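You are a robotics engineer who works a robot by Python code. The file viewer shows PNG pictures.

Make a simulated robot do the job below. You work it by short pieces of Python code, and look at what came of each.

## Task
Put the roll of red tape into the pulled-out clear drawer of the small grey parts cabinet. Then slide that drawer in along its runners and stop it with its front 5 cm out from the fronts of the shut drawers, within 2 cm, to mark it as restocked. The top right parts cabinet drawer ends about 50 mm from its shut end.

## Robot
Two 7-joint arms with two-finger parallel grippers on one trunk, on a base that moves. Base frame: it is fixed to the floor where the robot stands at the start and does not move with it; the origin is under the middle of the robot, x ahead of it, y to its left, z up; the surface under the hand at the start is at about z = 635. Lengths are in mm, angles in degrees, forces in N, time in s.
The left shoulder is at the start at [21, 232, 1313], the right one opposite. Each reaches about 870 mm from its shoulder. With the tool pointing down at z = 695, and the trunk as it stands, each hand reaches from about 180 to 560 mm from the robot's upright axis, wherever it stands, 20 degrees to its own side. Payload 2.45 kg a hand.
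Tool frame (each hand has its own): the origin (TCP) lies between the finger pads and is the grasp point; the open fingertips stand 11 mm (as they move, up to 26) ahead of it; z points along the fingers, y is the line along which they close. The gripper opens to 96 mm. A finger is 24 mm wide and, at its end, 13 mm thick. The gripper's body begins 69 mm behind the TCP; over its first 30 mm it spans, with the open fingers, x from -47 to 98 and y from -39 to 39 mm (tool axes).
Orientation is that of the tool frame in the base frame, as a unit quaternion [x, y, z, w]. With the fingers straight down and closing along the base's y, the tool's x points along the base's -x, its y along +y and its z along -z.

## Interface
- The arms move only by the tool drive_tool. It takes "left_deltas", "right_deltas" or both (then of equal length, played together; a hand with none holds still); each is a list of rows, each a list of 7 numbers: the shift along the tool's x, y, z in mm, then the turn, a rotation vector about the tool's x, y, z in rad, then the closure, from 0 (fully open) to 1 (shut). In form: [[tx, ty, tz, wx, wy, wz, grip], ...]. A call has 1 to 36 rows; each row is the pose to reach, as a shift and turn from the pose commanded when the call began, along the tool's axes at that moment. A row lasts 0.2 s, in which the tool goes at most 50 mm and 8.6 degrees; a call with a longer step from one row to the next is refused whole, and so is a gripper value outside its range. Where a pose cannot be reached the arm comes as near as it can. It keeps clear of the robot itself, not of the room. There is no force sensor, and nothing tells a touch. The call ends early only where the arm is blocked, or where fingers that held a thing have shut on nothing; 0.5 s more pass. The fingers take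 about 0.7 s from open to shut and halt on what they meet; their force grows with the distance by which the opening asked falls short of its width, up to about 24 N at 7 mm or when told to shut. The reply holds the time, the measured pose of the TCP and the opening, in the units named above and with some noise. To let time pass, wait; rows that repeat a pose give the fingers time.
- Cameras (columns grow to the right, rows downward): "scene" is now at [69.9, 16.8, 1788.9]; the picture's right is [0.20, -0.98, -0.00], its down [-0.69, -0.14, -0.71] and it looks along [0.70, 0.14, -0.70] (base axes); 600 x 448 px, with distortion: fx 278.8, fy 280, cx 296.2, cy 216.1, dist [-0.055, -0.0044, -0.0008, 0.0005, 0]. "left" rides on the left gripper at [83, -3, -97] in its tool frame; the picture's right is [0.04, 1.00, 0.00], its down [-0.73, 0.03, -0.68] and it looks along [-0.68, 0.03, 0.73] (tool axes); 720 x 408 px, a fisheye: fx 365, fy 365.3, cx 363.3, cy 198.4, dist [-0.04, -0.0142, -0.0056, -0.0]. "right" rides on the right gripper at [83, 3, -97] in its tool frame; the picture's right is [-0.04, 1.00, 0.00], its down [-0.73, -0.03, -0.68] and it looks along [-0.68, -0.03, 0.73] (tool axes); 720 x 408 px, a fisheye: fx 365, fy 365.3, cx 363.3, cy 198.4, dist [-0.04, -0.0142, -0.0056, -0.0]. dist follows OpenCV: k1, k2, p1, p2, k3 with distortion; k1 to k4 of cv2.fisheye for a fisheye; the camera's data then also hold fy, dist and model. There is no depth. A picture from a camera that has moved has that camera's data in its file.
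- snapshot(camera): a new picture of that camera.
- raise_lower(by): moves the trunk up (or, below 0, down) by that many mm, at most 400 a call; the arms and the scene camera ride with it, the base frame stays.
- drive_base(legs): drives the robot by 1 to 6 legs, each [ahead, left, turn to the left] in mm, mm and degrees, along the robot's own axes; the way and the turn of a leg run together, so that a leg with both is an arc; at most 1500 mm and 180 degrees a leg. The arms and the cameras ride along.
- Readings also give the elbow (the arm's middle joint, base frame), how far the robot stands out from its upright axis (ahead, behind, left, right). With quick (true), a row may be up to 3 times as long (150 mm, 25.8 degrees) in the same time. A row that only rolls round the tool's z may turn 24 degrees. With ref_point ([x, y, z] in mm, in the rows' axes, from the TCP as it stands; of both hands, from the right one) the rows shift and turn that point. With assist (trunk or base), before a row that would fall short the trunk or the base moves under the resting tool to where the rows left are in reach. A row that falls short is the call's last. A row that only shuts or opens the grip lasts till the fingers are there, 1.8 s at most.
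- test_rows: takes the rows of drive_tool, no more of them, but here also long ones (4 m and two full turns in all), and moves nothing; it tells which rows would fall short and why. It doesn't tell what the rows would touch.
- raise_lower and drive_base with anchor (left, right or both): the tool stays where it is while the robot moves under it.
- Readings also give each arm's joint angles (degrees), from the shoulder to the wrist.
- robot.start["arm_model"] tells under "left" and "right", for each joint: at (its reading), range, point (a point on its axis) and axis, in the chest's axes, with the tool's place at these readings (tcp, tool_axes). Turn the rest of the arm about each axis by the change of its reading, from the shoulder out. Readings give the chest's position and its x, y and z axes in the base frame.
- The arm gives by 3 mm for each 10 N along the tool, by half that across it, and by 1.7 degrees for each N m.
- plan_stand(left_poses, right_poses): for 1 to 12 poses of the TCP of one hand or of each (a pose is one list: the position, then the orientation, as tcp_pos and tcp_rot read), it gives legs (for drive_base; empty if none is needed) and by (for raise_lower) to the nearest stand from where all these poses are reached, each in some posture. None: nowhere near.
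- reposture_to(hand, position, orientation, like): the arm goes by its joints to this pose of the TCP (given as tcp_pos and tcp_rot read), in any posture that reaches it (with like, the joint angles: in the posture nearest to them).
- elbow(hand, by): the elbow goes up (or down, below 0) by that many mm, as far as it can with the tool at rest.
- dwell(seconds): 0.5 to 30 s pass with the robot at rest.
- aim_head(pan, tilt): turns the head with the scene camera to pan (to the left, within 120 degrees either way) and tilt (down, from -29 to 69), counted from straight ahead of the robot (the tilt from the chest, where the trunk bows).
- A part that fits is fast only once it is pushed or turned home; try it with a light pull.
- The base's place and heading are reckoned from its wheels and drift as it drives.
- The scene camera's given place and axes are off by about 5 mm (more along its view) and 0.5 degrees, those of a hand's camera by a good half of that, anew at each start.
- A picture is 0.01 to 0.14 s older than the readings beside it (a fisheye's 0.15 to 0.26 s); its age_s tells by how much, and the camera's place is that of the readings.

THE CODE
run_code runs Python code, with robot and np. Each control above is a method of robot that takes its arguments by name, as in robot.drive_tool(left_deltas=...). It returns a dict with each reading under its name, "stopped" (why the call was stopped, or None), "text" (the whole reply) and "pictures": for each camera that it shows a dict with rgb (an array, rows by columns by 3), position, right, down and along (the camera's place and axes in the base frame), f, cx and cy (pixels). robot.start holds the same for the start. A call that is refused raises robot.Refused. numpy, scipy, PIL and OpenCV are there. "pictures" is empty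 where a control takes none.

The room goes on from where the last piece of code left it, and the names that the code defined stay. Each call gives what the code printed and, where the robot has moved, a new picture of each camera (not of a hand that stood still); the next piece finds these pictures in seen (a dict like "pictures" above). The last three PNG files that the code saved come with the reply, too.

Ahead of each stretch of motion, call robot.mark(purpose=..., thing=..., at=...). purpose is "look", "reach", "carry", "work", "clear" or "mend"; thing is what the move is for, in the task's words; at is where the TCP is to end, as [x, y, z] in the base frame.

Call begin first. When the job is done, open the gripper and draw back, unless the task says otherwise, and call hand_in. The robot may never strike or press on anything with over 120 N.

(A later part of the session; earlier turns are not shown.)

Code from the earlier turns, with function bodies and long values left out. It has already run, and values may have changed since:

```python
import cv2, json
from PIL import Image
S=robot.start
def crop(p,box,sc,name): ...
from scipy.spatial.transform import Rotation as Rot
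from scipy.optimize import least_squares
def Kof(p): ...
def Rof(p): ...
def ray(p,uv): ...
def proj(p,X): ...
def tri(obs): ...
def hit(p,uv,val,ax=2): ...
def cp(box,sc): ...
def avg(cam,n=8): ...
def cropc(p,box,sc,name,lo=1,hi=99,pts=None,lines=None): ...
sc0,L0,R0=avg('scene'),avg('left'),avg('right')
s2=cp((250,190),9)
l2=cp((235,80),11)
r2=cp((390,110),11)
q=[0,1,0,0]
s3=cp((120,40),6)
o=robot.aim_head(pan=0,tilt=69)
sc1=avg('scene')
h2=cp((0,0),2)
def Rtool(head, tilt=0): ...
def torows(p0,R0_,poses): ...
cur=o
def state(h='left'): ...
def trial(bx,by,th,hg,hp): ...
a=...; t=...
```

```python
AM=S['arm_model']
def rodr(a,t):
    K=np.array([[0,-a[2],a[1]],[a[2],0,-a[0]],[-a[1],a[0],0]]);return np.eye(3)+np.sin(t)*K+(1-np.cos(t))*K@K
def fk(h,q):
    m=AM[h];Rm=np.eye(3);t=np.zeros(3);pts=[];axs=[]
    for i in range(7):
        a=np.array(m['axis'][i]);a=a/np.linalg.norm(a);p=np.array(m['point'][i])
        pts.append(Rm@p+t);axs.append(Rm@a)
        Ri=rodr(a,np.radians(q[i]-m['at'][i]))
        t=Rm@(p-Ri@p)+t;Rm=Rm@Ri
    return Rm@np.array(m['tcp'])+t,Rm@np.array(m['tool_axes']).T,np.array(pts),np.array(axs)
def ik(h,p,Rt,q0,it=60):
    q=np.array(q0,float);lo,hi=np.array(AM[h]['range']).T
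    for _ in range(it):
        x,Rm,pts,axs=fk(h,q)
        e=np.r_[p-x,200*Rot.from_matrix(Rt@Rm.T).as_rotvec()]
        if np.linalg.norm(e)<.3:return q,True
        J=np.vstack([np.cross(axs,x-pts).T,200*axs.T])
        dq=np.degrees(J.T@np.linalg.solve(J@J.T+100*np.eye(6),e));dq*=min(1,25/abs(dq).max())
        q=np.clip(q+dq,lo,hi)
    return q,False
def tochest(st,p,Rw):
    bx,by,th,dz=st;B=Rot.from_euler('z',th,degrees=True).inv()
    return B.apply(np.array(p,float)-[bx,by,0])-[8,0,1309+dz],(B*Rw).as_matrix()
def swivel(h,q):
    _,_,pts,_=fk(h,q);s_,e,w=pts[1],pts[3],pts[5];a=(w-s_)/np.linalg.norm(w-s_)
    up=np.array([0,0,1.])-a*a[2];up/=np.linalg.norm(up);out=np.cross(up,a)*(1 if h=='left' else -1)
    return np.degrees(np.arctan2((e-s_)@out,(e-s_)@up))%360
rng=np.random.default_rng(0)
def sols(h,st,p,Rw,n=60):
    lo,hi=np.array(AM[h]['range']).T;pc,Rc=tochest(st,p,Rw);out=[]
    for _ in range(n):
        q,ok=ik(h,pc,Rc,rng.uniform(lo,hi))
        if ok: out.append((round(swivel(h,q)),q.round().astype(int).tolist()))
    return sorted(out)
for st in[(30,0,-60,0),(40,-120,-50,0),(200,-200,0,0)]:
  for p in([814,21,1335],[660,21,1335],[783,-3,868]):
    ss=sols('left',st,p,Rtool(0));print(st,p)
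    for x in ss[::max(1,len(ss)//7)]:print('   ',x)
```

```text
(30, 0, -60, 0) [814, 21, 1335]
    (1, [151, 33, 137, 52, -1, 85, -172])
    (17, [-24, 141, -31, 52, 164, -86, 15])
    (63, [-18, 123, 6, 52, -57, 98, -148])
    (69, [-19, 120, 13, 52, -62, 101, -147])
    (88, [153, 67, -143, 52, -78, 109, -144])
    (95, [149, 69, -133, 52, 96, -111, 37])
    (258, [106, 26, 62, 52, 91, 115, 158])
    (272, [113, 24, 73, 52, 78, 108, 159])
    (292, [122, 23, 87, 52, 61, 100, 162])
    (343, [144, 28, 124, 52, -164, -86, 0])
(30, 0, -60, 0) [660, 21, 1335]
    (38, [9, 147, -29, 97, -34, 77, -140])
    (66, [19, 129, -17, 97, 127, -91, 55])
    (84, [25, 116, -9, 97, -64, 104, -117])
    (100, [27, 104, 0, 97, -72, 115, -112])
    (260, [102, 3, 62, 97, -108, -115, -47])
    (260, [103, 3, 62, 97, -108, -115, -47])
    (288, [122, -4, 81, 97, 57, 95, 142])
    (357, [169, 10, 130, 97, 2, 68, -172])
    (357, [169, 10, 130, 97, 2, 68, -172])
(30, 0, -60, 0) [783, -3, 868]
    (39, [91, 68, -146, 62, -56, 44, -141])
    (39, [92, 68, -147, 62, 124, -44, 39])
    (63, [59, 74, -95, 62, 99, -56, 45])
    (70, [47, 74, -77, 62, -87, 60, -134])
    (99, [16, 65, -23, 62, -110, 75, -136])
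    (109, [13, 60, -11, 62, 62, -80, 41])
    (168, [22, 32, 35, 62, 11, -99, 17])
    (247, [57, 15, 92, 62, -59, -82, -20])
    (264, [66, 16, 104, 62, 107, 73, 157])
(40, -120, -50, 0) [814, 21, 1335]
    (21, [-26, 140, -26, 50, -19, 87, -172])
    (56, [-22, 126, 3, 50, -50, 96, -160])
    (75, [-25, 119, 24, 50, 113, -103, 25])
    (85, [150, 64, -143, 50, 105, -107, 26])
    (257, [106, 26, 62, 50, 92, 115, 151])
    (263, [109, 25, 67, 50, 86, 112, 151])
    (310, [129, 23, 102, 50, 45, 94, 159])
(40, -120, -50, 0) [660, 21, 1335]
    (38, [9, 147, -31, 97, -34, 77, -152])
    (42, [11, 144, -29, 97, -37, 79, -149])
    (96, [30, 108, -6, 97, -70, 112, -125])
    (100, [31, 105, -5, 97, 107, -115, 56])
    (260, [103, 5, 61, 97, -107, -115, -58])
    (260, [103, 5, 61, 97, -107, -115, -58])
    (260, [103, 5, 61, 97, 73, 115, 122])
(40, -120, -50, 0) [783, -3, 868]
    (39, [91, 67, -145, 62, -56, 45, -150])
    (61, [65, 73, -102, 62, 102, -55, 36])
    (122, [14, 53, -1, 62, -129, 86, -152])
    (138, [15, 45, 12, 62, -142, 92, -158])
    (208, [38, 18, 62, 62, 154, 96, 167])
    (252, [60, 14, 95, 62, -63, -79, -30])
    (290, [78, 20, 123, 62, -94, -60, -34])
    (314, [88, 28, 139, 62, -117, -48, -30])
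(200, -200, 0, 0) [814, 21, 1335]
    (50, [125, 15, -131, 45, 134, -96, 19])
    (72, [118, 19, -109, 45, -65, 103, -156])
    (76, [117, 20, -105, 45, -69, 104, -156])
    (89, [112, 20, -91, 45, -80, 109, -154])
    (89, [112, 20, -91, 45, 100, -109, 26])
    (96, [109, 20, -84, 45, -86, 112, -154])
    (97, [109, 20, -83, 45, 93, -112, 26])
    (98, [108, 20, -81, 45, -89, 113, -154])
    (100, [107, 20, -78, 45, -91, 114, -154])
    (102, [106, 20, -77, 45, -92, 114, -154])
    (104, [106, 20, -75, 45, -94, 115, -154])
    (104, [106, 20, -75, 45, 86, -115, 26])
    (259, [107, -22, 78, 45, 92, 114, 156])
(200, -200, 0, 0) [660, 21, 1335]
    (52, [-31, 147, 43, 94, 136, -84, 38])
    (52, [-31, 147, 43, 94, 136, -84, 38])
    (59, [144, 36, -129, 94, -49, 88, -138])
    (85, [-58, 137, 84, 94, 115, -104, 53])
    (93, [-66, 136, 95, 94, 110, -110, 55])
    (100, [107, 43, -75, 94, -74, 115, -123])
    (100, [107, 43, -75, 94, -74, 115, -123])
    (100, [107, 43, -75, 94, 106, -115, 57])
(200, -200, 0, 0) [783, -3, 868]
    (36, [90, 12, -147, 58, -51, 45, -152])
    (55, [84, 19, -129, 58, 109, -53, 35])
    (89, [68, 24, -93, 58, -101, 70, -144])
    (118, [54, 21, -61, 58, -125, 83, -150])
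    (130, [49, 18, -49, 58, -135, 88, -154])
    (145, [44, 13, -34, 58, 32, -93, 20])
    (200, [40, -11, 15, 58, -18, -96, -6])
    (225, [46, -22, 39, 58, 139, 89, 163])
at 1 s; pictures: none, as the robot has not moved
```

```python
for p in([700,0,1000],[860,0,1050],[930,0,1050],[930,0,1400],[930,-300,750],[783,0,700],[600,0,660]):
    print(p,robot.plan_stand(left_poses=[p+q])['text'].replace('\n',' '))
for dz in(-700,-900,-1100,-1300):
    print(dz,robot.test_rows(left_deltas=torows(*state(),[([600,214,1572+dz],Rtool(0),0)]))['text'])
a=(255*(sc0['rgb'][120:448,0:400]/255.)**0.5).astype(np.uint8)
Image.fromarray(a).resize((1200,984),Image.BICUBIC).save('a.png')
```

```text
[700, 0, 1000] legs: [[150.0, 0.0, 0.0], [0.0, 0.0, -15.0]] by: 0.0
[860, 0, 1050] legs: [[225.0, -225.0, 0.0], [0.0, 0.0, -30.0]] by: 0.0
[930, 0, 1050] legs: [[225.0, -225.0, 0.0], [0.0, 0.0, -60.0]] by: 0.0
[930, 0, 1400] legs: [[225.0, -225.0, 0.0], [0.0, 0.0, -60.0]] by: 0.0
[930, -300, 750] legs: [[225.0, -300.0, 0.0], [0.0, 0.0, -30.0]] by: -400.0
[783, 0, 700] legs: [[150.0, 0.0, 0.0], [0.0, 0.0, -15.0]] by: -400.0
[600, 0, 660] legs: [[75.0, -75.0, 0.0]] by: -300.0
-700 every row is in reach
-900 left hand would fall short: row 1 (row 1: joint 7 at its end (1 is at the shoulder); short by 82.0 mm and 0.0 degrees; the last pose is in reach with the trunk moved by -200.0 mm; with assist the robot looks for a place from which the rows are in reach)
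-1100 left hand would fall short: row 1 (row 1: the arm is stretched; short by 246.0 mm and 0.0 degrees; the last pose is in reach with the trunk moved by -350.0 mm; with assist the robot looks for a place from which the rows are in reach)
-1300 left hand would fall short: row 1 (row 1: joint 7 at its end (1 is at the shoulder); short by 420.0 mm and 0.0 degrees; the last pose is in reach with the trunk moved by -450.0 mm; with assist the robot looks for a place from which the rows are in reach)
at 1 s; pictures: scene, a.png
```

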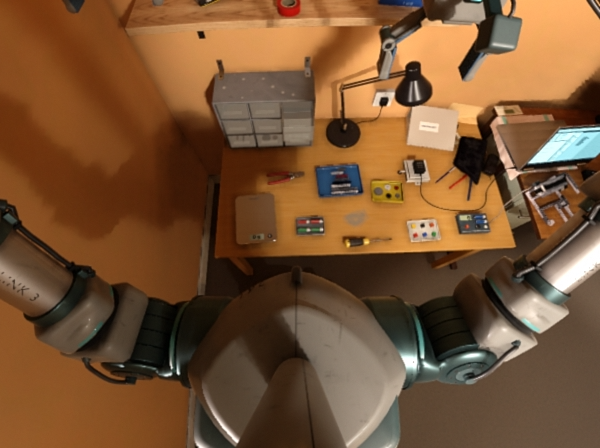

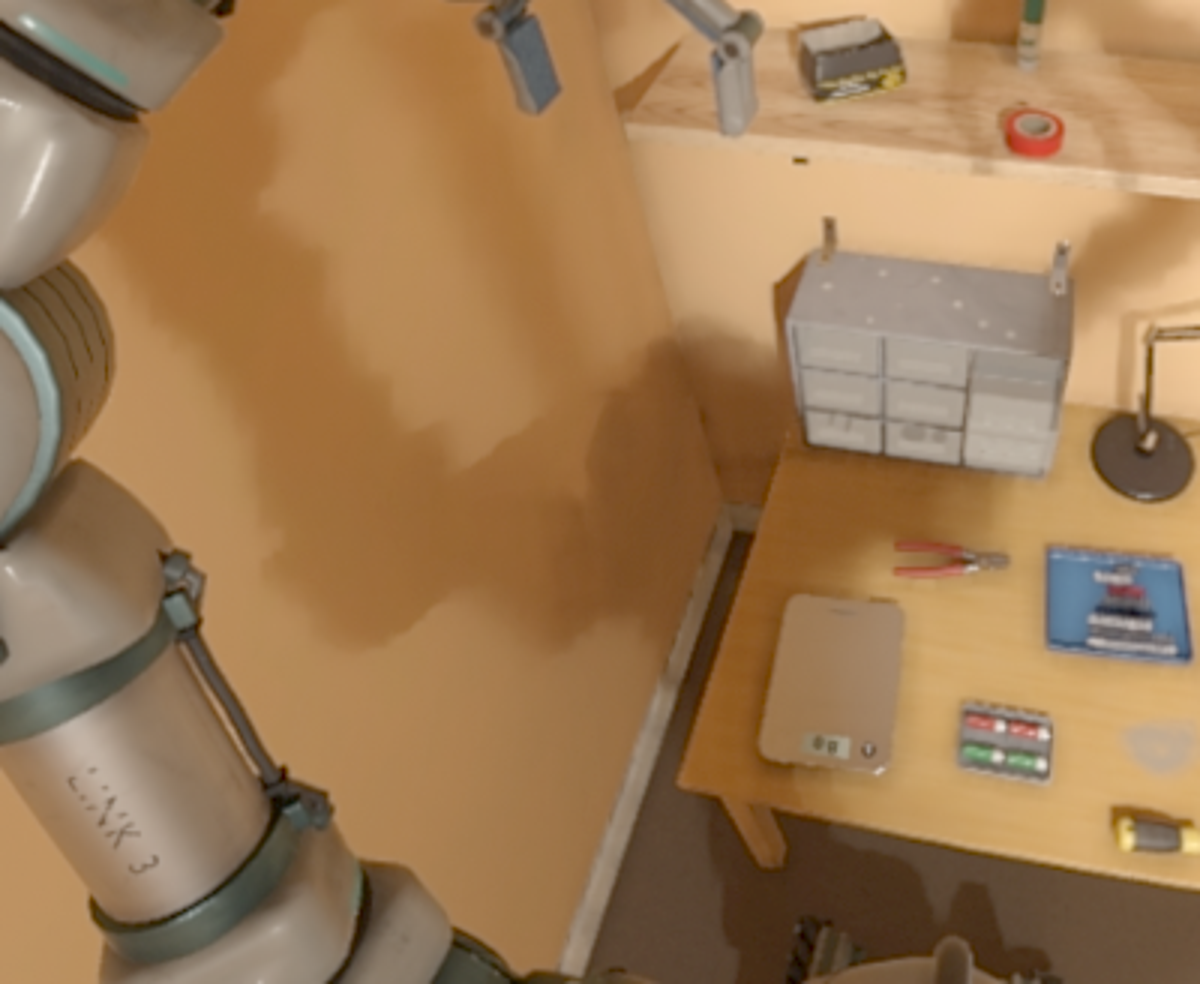

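```python
print('wheel',hit(sc0,(266,428),100),hit(sc0,(266,428),50))
for a in[(205,-200,0,20,47),(190,-200,-15,0,47),(190,-200,-15,20,47),(180,-200,-20,0,47),(190,-225,-25,0,47)]:
    t=trial(*a);print(a,t['text'])
```

```text
wheel [246.5 208.6 100. ] [251.7 214.3  50. ]
(205, -200, 0, 20, 47) every row is in reach
(190, -200, -15, 0, 47) every row is in reach
(190, -200, -15, 20, 47) every row is in reach
(180, -200, -20, 0, 47) every row is in reach
(190, -225, -25, 0, 47) every row is in reach
at 1 s; pictures: scene
```

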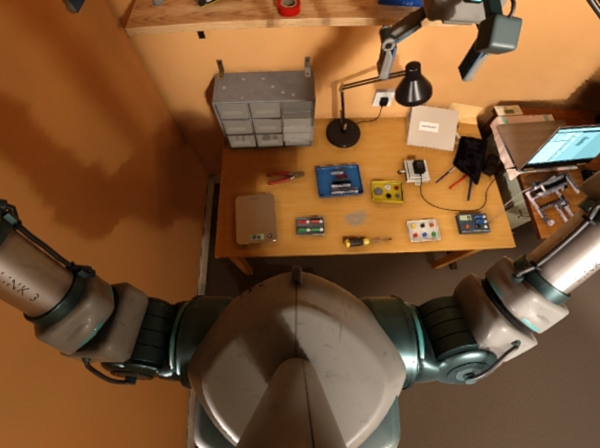

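```python
robot.mark(purpose='reach',thing='roll of red tape',at=[631,-96,1572])
cur=robot.drive_base(legs=[[215,-174,-15]])
print(cur['text'])
cur=robot.aim_head(pan=34,tilt=50)
sc2,L2,R2=avg('scene'),avg('left'),avg('right')
```

```text
time: 3.8
left_tcp_pos: [631.1, -100.1, 1571.9]
left_tcp_rot: [0.132, 0.991, 0.001, 0.0]
left_finger_gap: 95.8
left_joint angles: [162.5, 19.4, -136.5, 61.5, -29.1, 115.2, -152.9]
left_elbow: [409.8, 73.6, 1622.0]
right_tcp_pos: [479.5, -453.0, 1507.3]
right_tcp_rot: [0.133, 0.991, 0.001, -0.002]
right_finger_gap: 95.9
right_joint angles: [145.9, 34.1, -96.3, 87.4, -42.6, 115.3, -118.0]
right_elbow: [270.1, -639.9, 1559.1]
trunk travel left (down, up): [-480.0, 87.0]
robot x, y, heading: [189.0, -201.5, -15.1]
stands out: [452.0, 304.0, 406.0, 472.0]
chest position: [192.4, -203.3, 1312.2]
chest axes: [[0.9649, -0.2626, -0.0068], [0.2627, 0.9649, 0.0005], [0.0065, -0.0022, 1.0]]
head pan, tilt: [0.0, 68.7]
at 5 s; pictures: scene, right, left
```

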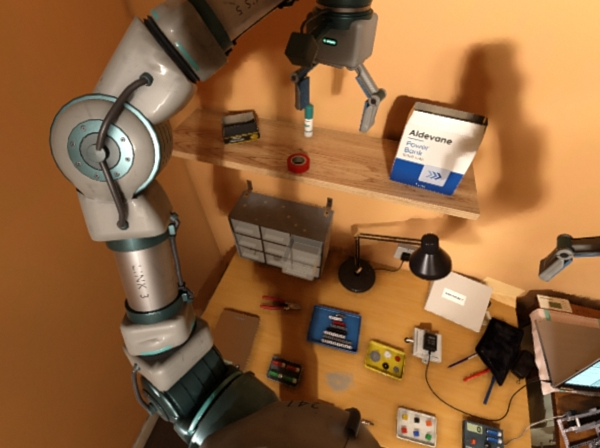

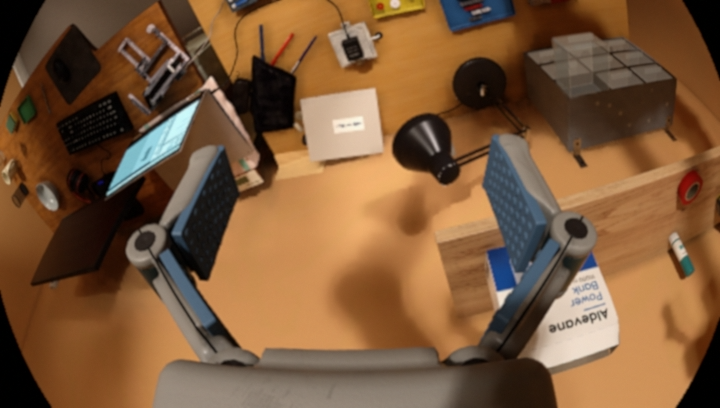

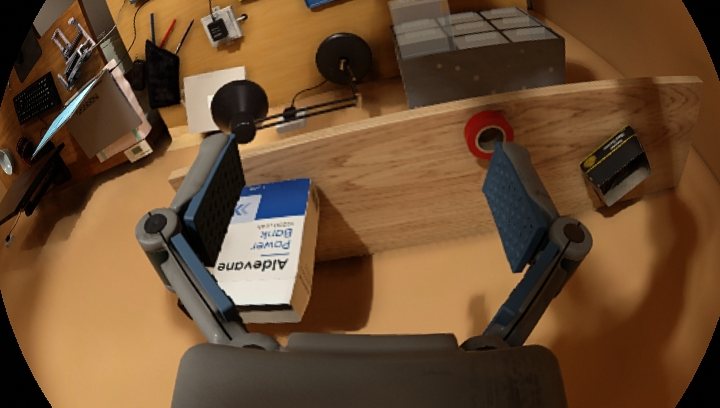

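```python
def circ(c,r,n=24): 
    t=np.linspace(0,2*np.pi,n,endpoint=False);return np.array(c)+np.stack([r*np.cos(t),r*np.sin(t),0*t],1)
T=np.array([814,21,1305.])
pts=np.vstack([circ(T,31),circ(T-[0,0,25],31),[T]])
cropc(sc2,(280,145,320,180),20,'a.png',0,100,pts)
cropc(L2,(455,100,525,170),12,'b.png',0,100,pts)
cropc(R2,(665,160,715,215),15,'c.png',0,100,pts)
```

```text
at 5 s; pictures: a.png, b.png, c.png
```

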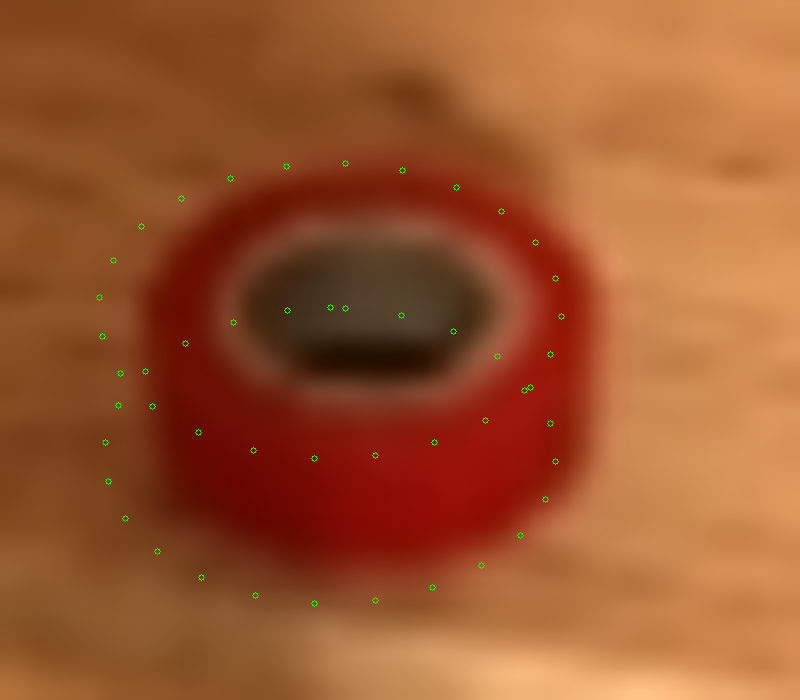

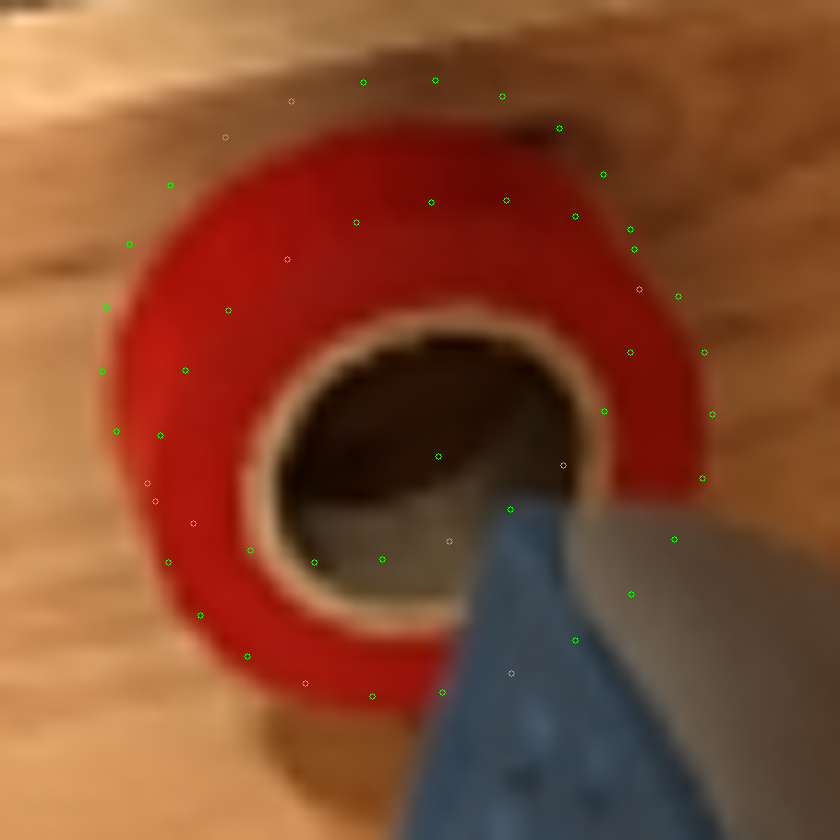

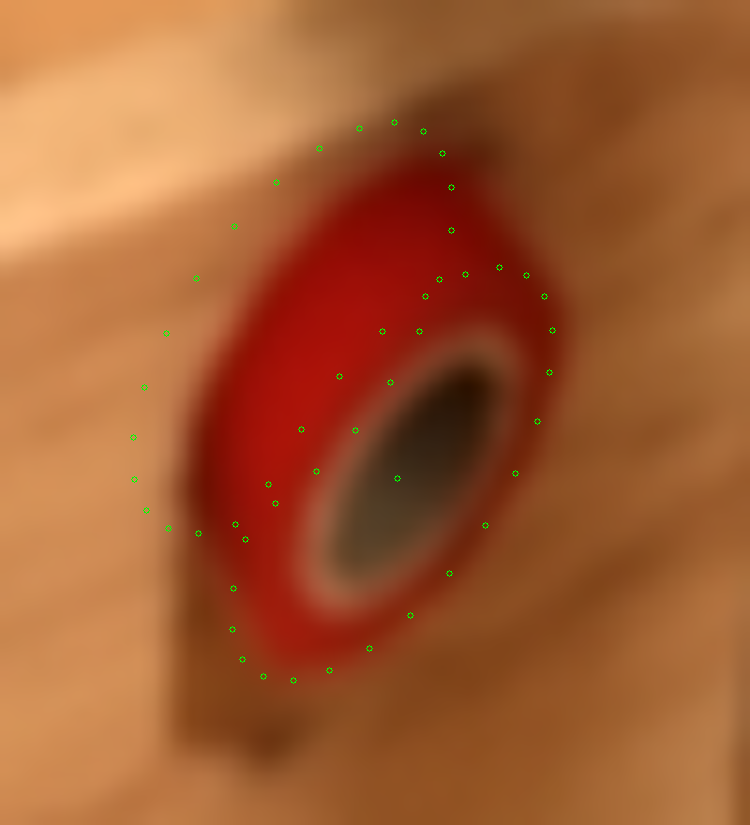

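```python
tobs=[(sc2,cp((280,145),20)(372,307)),(L2,cp((455,100),12)(428,470)),(R2,cp((665,160),15)(411,470))]
print(tri(tobs),tri(tobs[1:]),tri([tobs[1],(L0,cp((220,235),16)(390,460))]))
from scipy.interpolate import PchipInterpolator
def mkrows(wps,g0,step=40,rstep=7,h='left'):
    p0,R0_=state(h)
    X=np.array([np.r_[p0,0,0,0,g0]]+[np.r_[p,(R0_.inv()*Rr).as_rotvec(),g] for p,Rr,g in wps])
    d=np.maximum(np.linalg.norm(np.diff(X[:,:3],axis=0),axis=1)/step,np.degrees(np.linalg.norm(np.diff(X[:,3:6],axis=0),axis=1))/rstep)
    sp=np.r_[0,np.cumsum(np.maximum(d,1e-3))];f=PchipInterpolator(sp,X)
    ss=np.linspace(0,sp[-1],600);Y=f(ss)
    dd=np.maximum(np.linalg.norm(np.diff(Y[:,:3],axis=0),axis=1)/step,np.degrees(np.linalg.norm(np.diff(Y[:,3:6],axis=0),axis=1))/rstep)
    c=np.r_[0,np.cumsum(dd)];n=max(2,int(np.ceil(c[-1]+1.3)))
    w=np.ones(n);w[0]=.5;w[-1]=.4
    if n>3:w[-2]=.8
    Y=f(np.interp(np.cumsum(w)/w.sum()*c[-1],c,ss))
    return [list(map(float,np.r_[R0_.inv().apply(y[:3]-p0),y[3:6],np.clip(y[6],0,1)])) for y in Y],Y
def go(wps,g0,step=40,rstep=7):
    global cur
    rows,Y=mkrows(wps,g0,step,rstep)
    t=robot.test_rows(left_deltas=rows)['text']
    if 'every row' not in t: print('NOT RUN',t);return False
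    cur=robot.drive_tool(left_deltas=rows)
    print(len(rows),'rows',cur['stopped'],{k:cur[k] for k in('time','left_tcp_pos','left_tcp_rot','left_finger_gap','left_joint angles','left_elbow','chest position')})
    return cur['stopped'] is None
robot.mark(purpose='reach',thing='roll of red tape',at=[805,16,1370])
go([([775,5,1425],Rtool(15),0),([805,16,1370],Rtool(20),0)],0)
L3=avg('left',4)
```

```text
(array([ 809.6,   16.4, 1310.1]), [[-1.0, -0.2], [-1.6, -1.3], [-0.3, 1.3]]) (array([ 811.5,   19.4, 1308.1]), [[0.3, -1.2], [-0.2, 0.9]]) (array([ 819.2,   21.1, 1299.9]), [[-0.1, -0.1], [0.0, 0.1]])
9 rows None {'time': 8.3, 'left_tcp_pos': [802.9, 17.6, 1371.8], 'left_tcp_rot': [-0.172, 0.985, -0.001, -0.001], 'left_finger_gap': 95.8, 'left_joint angles': [137.6, 38.8, -129.7, 64.0, -55.9, 100.4, -129.3], 'left_elbow': [519.4, 154.8, 1506.3], 'chest position': [194.3, -201.1, 1312.2]}
at 8 s; pictures: scene, left
```

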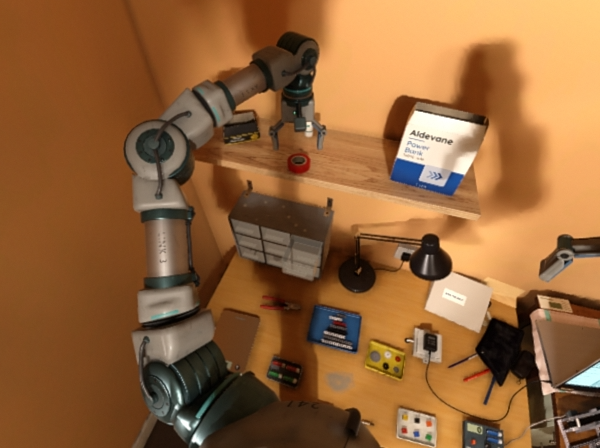

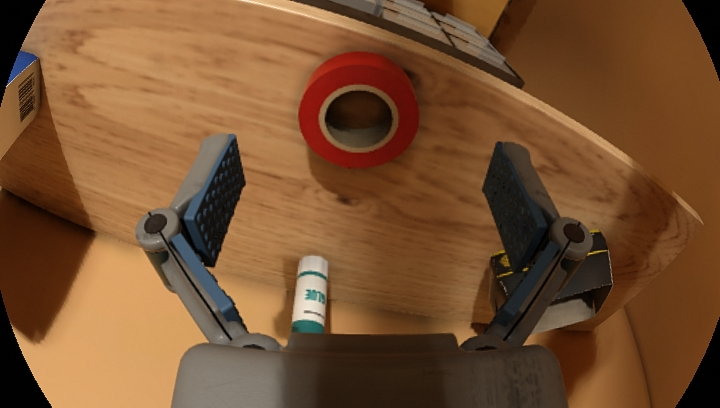

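```python
def redmask(p):
    a=p['rgb'].astype(float);return ((a[...,0]>2.9*a[...,1])&(a[...,0]>60)&(a[...,1]<1.9*a[...,2]+6)).astype(np.uint8)
def tapecont(p):
    cs,hi=cv2.findContours(redmask(p),cv2.RETR_CCOMP,cv2.CHAIN_APPROX_NONE)
    cs=sorted(cs,key=cv2.contourArea)[::-1];return cs[0][:,0].astype(float),cs[1][:,0].astype(float)
def fitc(p,c,z):
    X=np.array([hit(p,u,z)[:2] for u in c]);r_=least_squares(lambda v:np.linalg.norm(X-v[:2],axis=1)-v[2],np.r_[X.mean(0),20],loss='soft_l1',f_scale=.5);return r_.x.round(1)
co,ci=tapecont(L3)
for z in(1300,1305,1310): print(z,fitc(L3,ci,z),fitc(L3,co[co[:,1]>118],z))
c=fitc(L3,ci,1305);uv=proj(L3,[c[0],c[1],1305])[0]
print(tri([(L3,uv),tobs[1]]),tri([(L3,uv),tobs[1],tobs[2]]),tri([(L3,uv),(L0,cp((220,235),16)(390,460))]))
for z in(1282,1286,1290): print('bottom',z,np.mean([np.linalg.norm(hit(L3,u,z)[:2]-c[:2]) for u in co[co[:,1]<65]]))
cropc(L3,(280,35,440,185),6,'a.png',0,100,np.vstack([circ([c[0],c[1],1305],30),circ([c[0],c[1],1286],30)]))
```

```text
1300 [818.4  20.6  22.2] [818.2  20.1  31.8]
1305 [815.7  19.6  21.5] [815.5  19.1  30.8]
1310 [812.9  18.5  20.9] [812.8  18.   29.9]
(array([ 815.6,   19.7, 1305.1]), [[0.2, -0.0], [-0.1, 0.1]]) (array([ 812.6,   19.5, 1307.9]), [[2.0, -2.1], [0.3, -0.6], [-0.4, 1.3]]) (array([ 818.8,   20.9, 1299.7]), [[0.2, 0.5], [-0.1, -0.1]])
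bottom 1282 30.129748048462105
bottom 1286 31.377221726080787
bottom 1290 32.65702923355858
at 8 s; pictures: a.png
```

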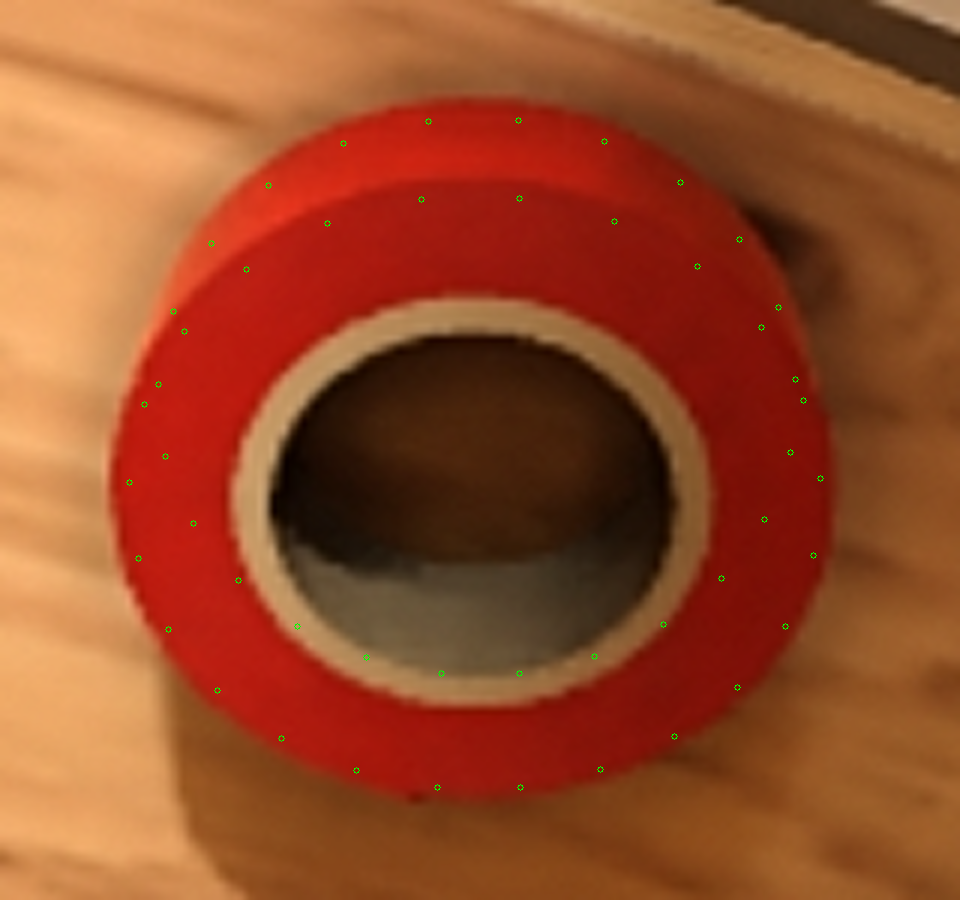

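```python
robot.mark(purpose='reach',thing='roll of red tape',at=[815,19,1311])
rows,_=mkrows([([813,19,1340],Rtool(20),.05),([815,19,1311.5],Rtool(20),.12)],0,step=22)
rows.append(rows[-1][:6]+[1.0])
cur=robot.drive_tool(left_deltas=rows);print(cur['text'])
L4=avg('left',4)
```

```text
time: 10.7
left_tcp_pos: [815.4, 17.0, 1312.2]
left_tcp_rot: [-0.175, 0.985, 0.0, 0.003]
left_finger_gap: 61.2
left_joint angles: [131.8, 42.7, -126.7, 69.5, -61.0, 94.9, -126.3]
left_elbow: [533.6, 171.4, 1477.0]
right_tcp_pos: [480.9, -448.8, 1507.0]
right_tcp_rot: [0.133, 0.991, 0.0, -0.001]
right_finger_gap: 95.9
right_joint angles: [145.9, 34.2, -96.3, 87.7, -42.6, 115.1, -117.9]
right_elbow: [269.2, -637.7, 1562.9]
left joints allow a turn about the tool's z of: [50.0, -300.0]
trunk travel left (down, up): [-480.0, 87.0]
robot x, y, heading: [189.1, -199.2, -15.4]
stands out: [593.0, 304.0, 526.0, 471.0]
chest position: [193.6, -200.8, 1312.3]
chest axes: [[0.9649, -0.2625, -0.0066], [0.2625, 0.9649, -0.0006], [0.0065, -0.0011, 1.0]]
head pan, tilt: [34.1, 49.9]
at 11 s; pictures: scene, left
```

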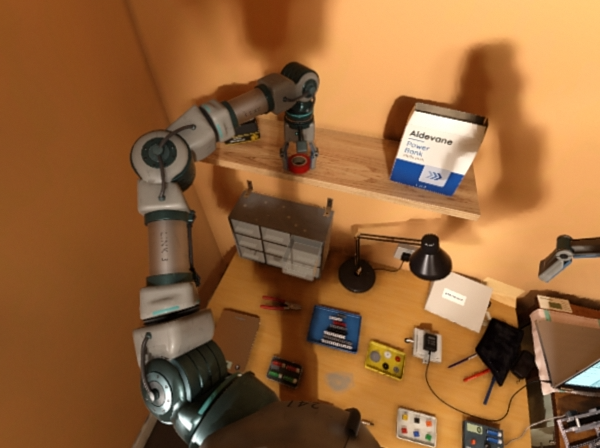

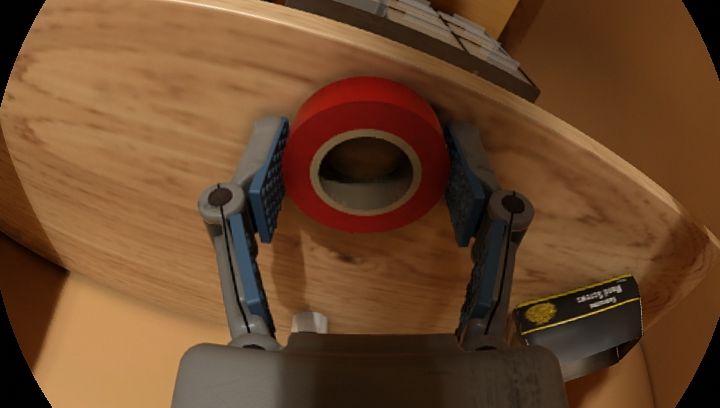

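```python
co,ci=tapecont(L4)
for z in(1304,1306,1308,1310): print(z,fitc(L4,ci,z),fitc(L4,co[co[:,1]>180],z))
R4=avg('right');sc4=avg('scene')
cropc(L2,(380,0,580,115),6,'a.png')
cropc(R4,(515,20,685,160),7,'b.png')
cropc(sc4,(220,180,345,290),9,'c.png')
```

```text
1304 [784.5  24.9   1.2] [823.   18.3  25.7]
1306 [783.7  24.2   1.1] [821.4  17.7  25.2]
1308 [782.8  23.4   1.1] [819.8  17.1  24.8]
1310 [781.9  22.7   1.1] [818.1  16.4  24.3]
at 11 s; pictures: a.png, b.png, c.png
```

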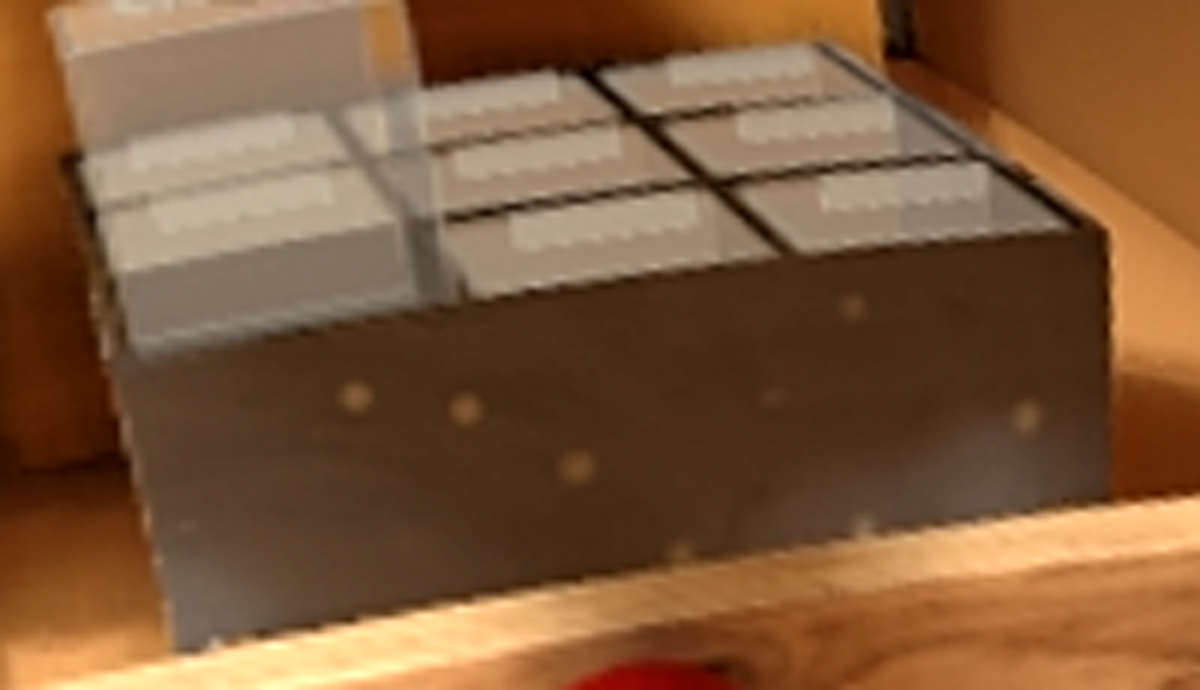

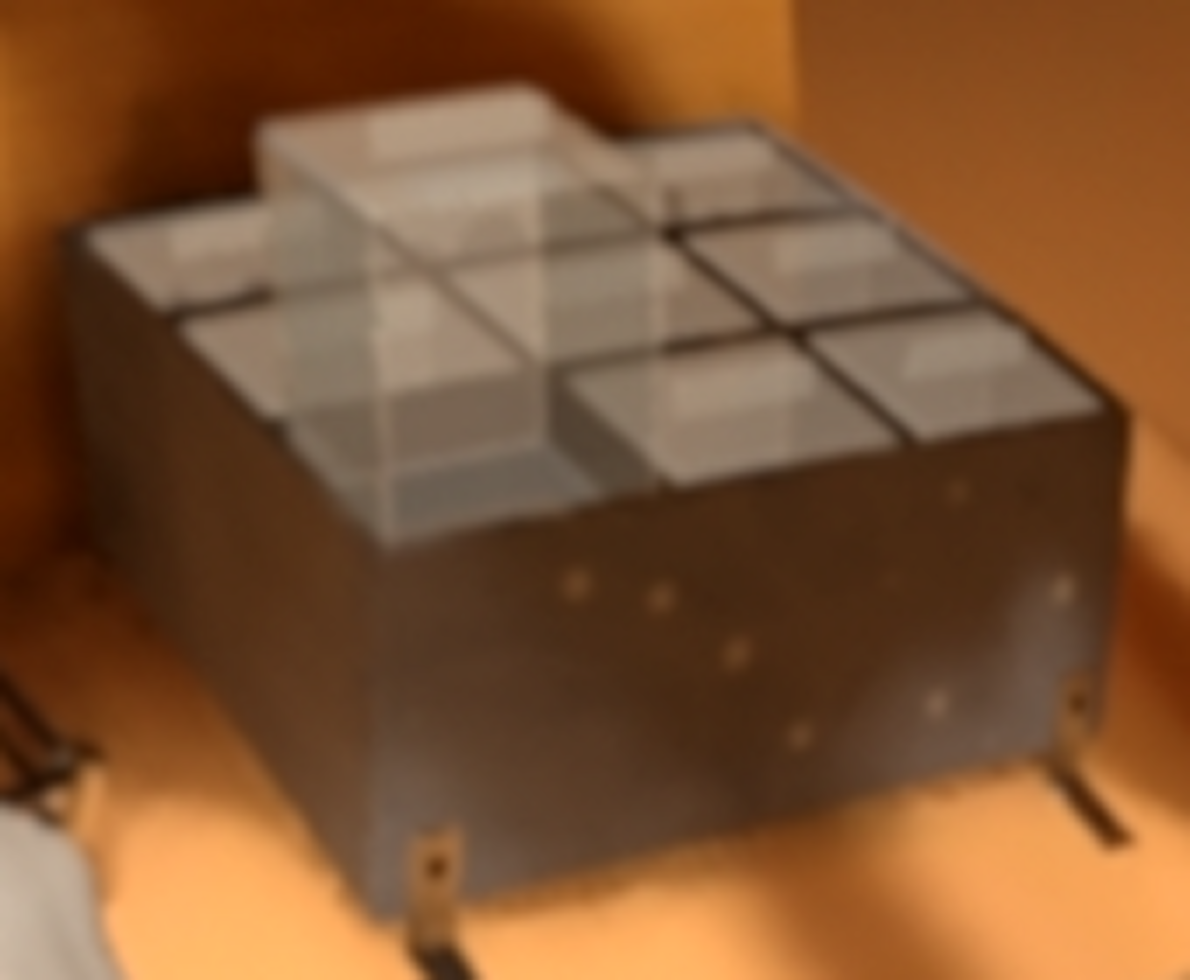

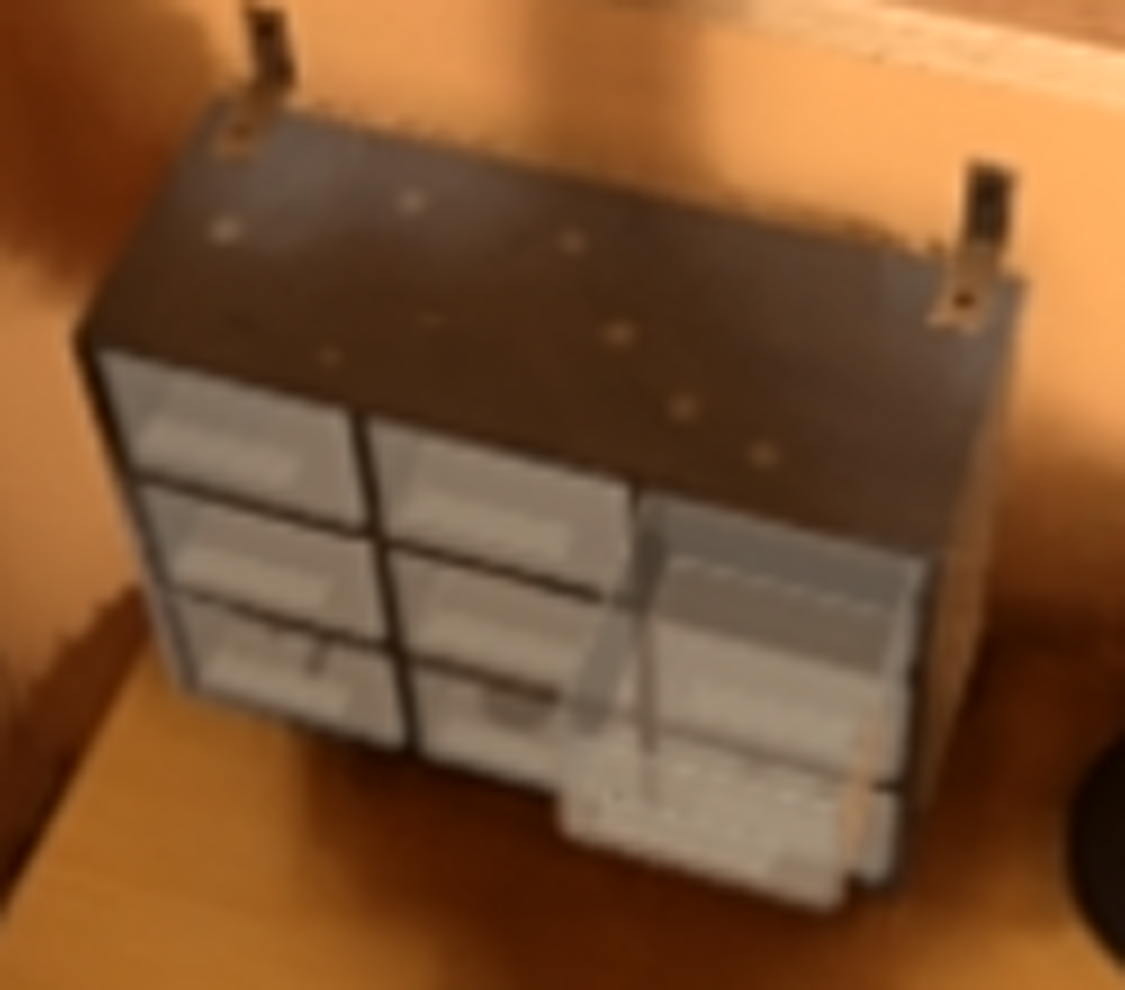

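```python
l4=cp((380,0),6);r4=cp((515,20),7);s4=cp((220,180),9)
print('dot1',tri([(L2,l4(356,397)),(R4,r4(576,583)),(sc4,s4(763,454))]))
print('dot3',tri([(L2,l4(576,467)),(R4,r4(736,652)),(sc4,s4(619,332))]))
print('dot5',tri([(L2,l4(1027,414)),(R4,r4(1063,588)),(sc4,s4(225,231))]))
print('cab top FL',tri([(L2,l4(1108,229)),(R4,r4(1131,410)),(sc4,s4(73,342))]))
print('cab top FR',tri([(L2,l4(112,364)),(R4,r4(372,556)),(sc4,s4(943,562))]))
print('dr bot FR',tri([(L0,l2(195,155)),(R4,r4(256,124)),(sc4,s4(840,912))]))
print('dr bot FL',tri([(L0,l2(675,118)),(R4,r4(535,85)),(sc4,s4(560,830))]))
print('dr top FR',tri([(L0,l2(98,325)),(R4,r4(370,222)),(L2,l4(50,8))]))
print('dr top FL',tri([(L0,l2(697,298)),(R4,r4(660,175)),(sc4,s4(560,710))]))
print('cross',tri([(L2,l4(715,183)),(R4,r4(786,335)),(sc4,s4(378,541))]))
print('tape in hand',[ (z,hit(L4,(282,165),z),hit(L4,(449,165),z),hit(L4,(366,101),z),hit(L4,(364,232),z)) for z in(1305,1308)])
robot.mark(purpose='carry',thing='roll of red tape',at=[700,-8,1000])
go([([808,17,1335],Rtool(20),1),([740,12,1340],Rtool(24),1),([680,3,1270],Rtool(30),1),([675,-5,1080],Rtool(43),1),([700,-8,1000],Rtool(47),1)],1)
L5=avg('left',6)
```

```text
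dot1 (array([864.8,  11. , 936.7]), [[-1.3, -1.1], [-0.3, 1.7], [-1.1, -0.0]])
dot3 (array([905.2,  89.9, 939.5]), [[-1.3, -0.9], [-0.2, 1.7], [-1.1, 0.1]])
dot5 (array([901.1, 277.9, 943.3]), [[-1.5, -1.1], [-0.0, 1.6], [-1.1, -0.1]])
cab top FL (array([824.9, 316.4, 939.4]), [[-1.9, -1.4], [-0.1, 1.4], [-1.3, -0.4]])
cab top FR (array([839.4, -74.3, 932.6]), [[-1.7, -0.3], [-0.4, 0.9], [-1.3, -0.2]])
dr bot FR (array([724.4, -65.8, 833.2]), [[-1.6, -0.8], [-1.2, 1.9], [-2.2, -0.2]])
dr bot FL (array([717.3,  53.7, 839.8]), [[-1.3, 0.3], [-0.8, 1.2], [-1.8, 0.4]])
dr top FR (array([716.6, -63.4, 924.3]), [[-1.9, -2.4], [0.7, -1.7], [2.1, 4.3]])
dr top FL (array([731.2,  64.2, 904.8]), [[-3.0, 0.7], [-1.7, 2.7], [-4.0, 0.9]])
cross (array([831.9, 184.1, 839.8]), [[-1.7, -0.8], [-0.2, 1.0], [-1.2, -0.3]])
tape in hand [(1305, array([ 823.5,  -11.4, 1305. ]), array([ 799.9,   45.2, 1305. ]), array([ 788. ,    7.1, 1305. ]), array([ 845.5,   30.3, 1305. ])), (1308, array([ 821.1,  -11.5, 1308. ]), array([ 798.2,   43.5, 1308. ]), array([ 786.5,    6.5, 1308. ]), array([ 842.4,   29. , 1308. ]))]
13 rows None {'time': 14.5, 'left_tcp_pos': [700.1, -5.5, 998.7], 'left_tcp_rot': [-0.399, 0.917, 0.003, -0.004], 'left_finger_gap': 61.2, 'left_joint angles': [102.5, 58.5, -123.7, 107.4, -90.4, 66.4, -70.8], 'left_elbow': [537.1, 237.4, 1337.2], 'chest position': [194.2, -201.3, 1310.1]}
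at 15 s; pictures: scene, left
```

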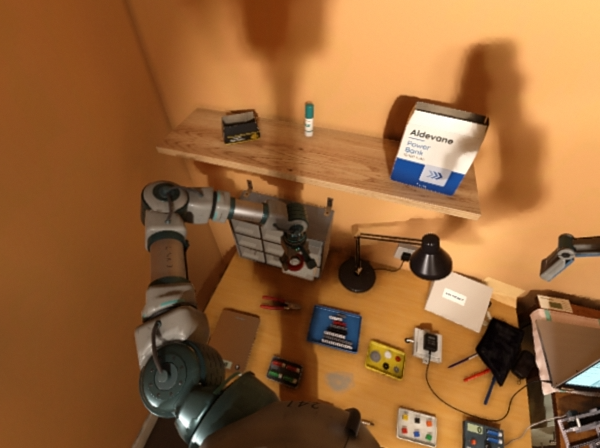

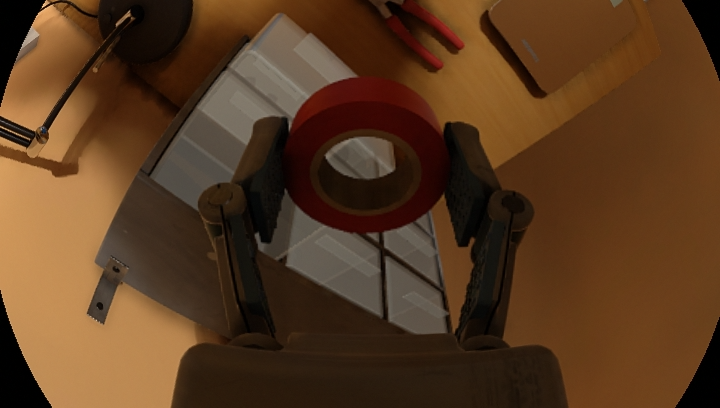

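```python
def cabframe(x,y,a):
    a=np.radians(a);U=np.array([np.cos(a),np.sin(a),0]);V=np.array([-np.sin(a),np.cos(a),0])
    return lambda u,v,z:np.array([x,y,z])+u*U+v*V
def boxl(C,u0,u1,v0,v1,z0,z1):
    Ls=[]
    for z in(z0,z1):
        Ls+=[(C(u0,v0,z),C(u1,v0,z)),(C(u0,v1,z),C(u1,v1,z)),(C(u0,v0,z),C(u0,v1,z)),(C(u1,v0,z),C(u1,v1,z))]
    for u in(u0,u1):
        for v in(v0,v1):Ls.append((C(u,v,z0),C(u,v,z1)))
    return Ls
C=cabframe(841,-72,2.0)
cropc(L5,(80,0,470,340),3.2,'a.png',1,97)
cropc(L5,(80,0,470,340),3.2,'b.png',1,97,lines=boxl(C,-118,0,6,129,838,922)+boxl(C,0,155,0,391,932,932))
R5=avg('right');cropc(R5,(515,10,685,160),7,'c.png')
```

```text
at 15 s; pictures: a.png, b.png, c.png
```

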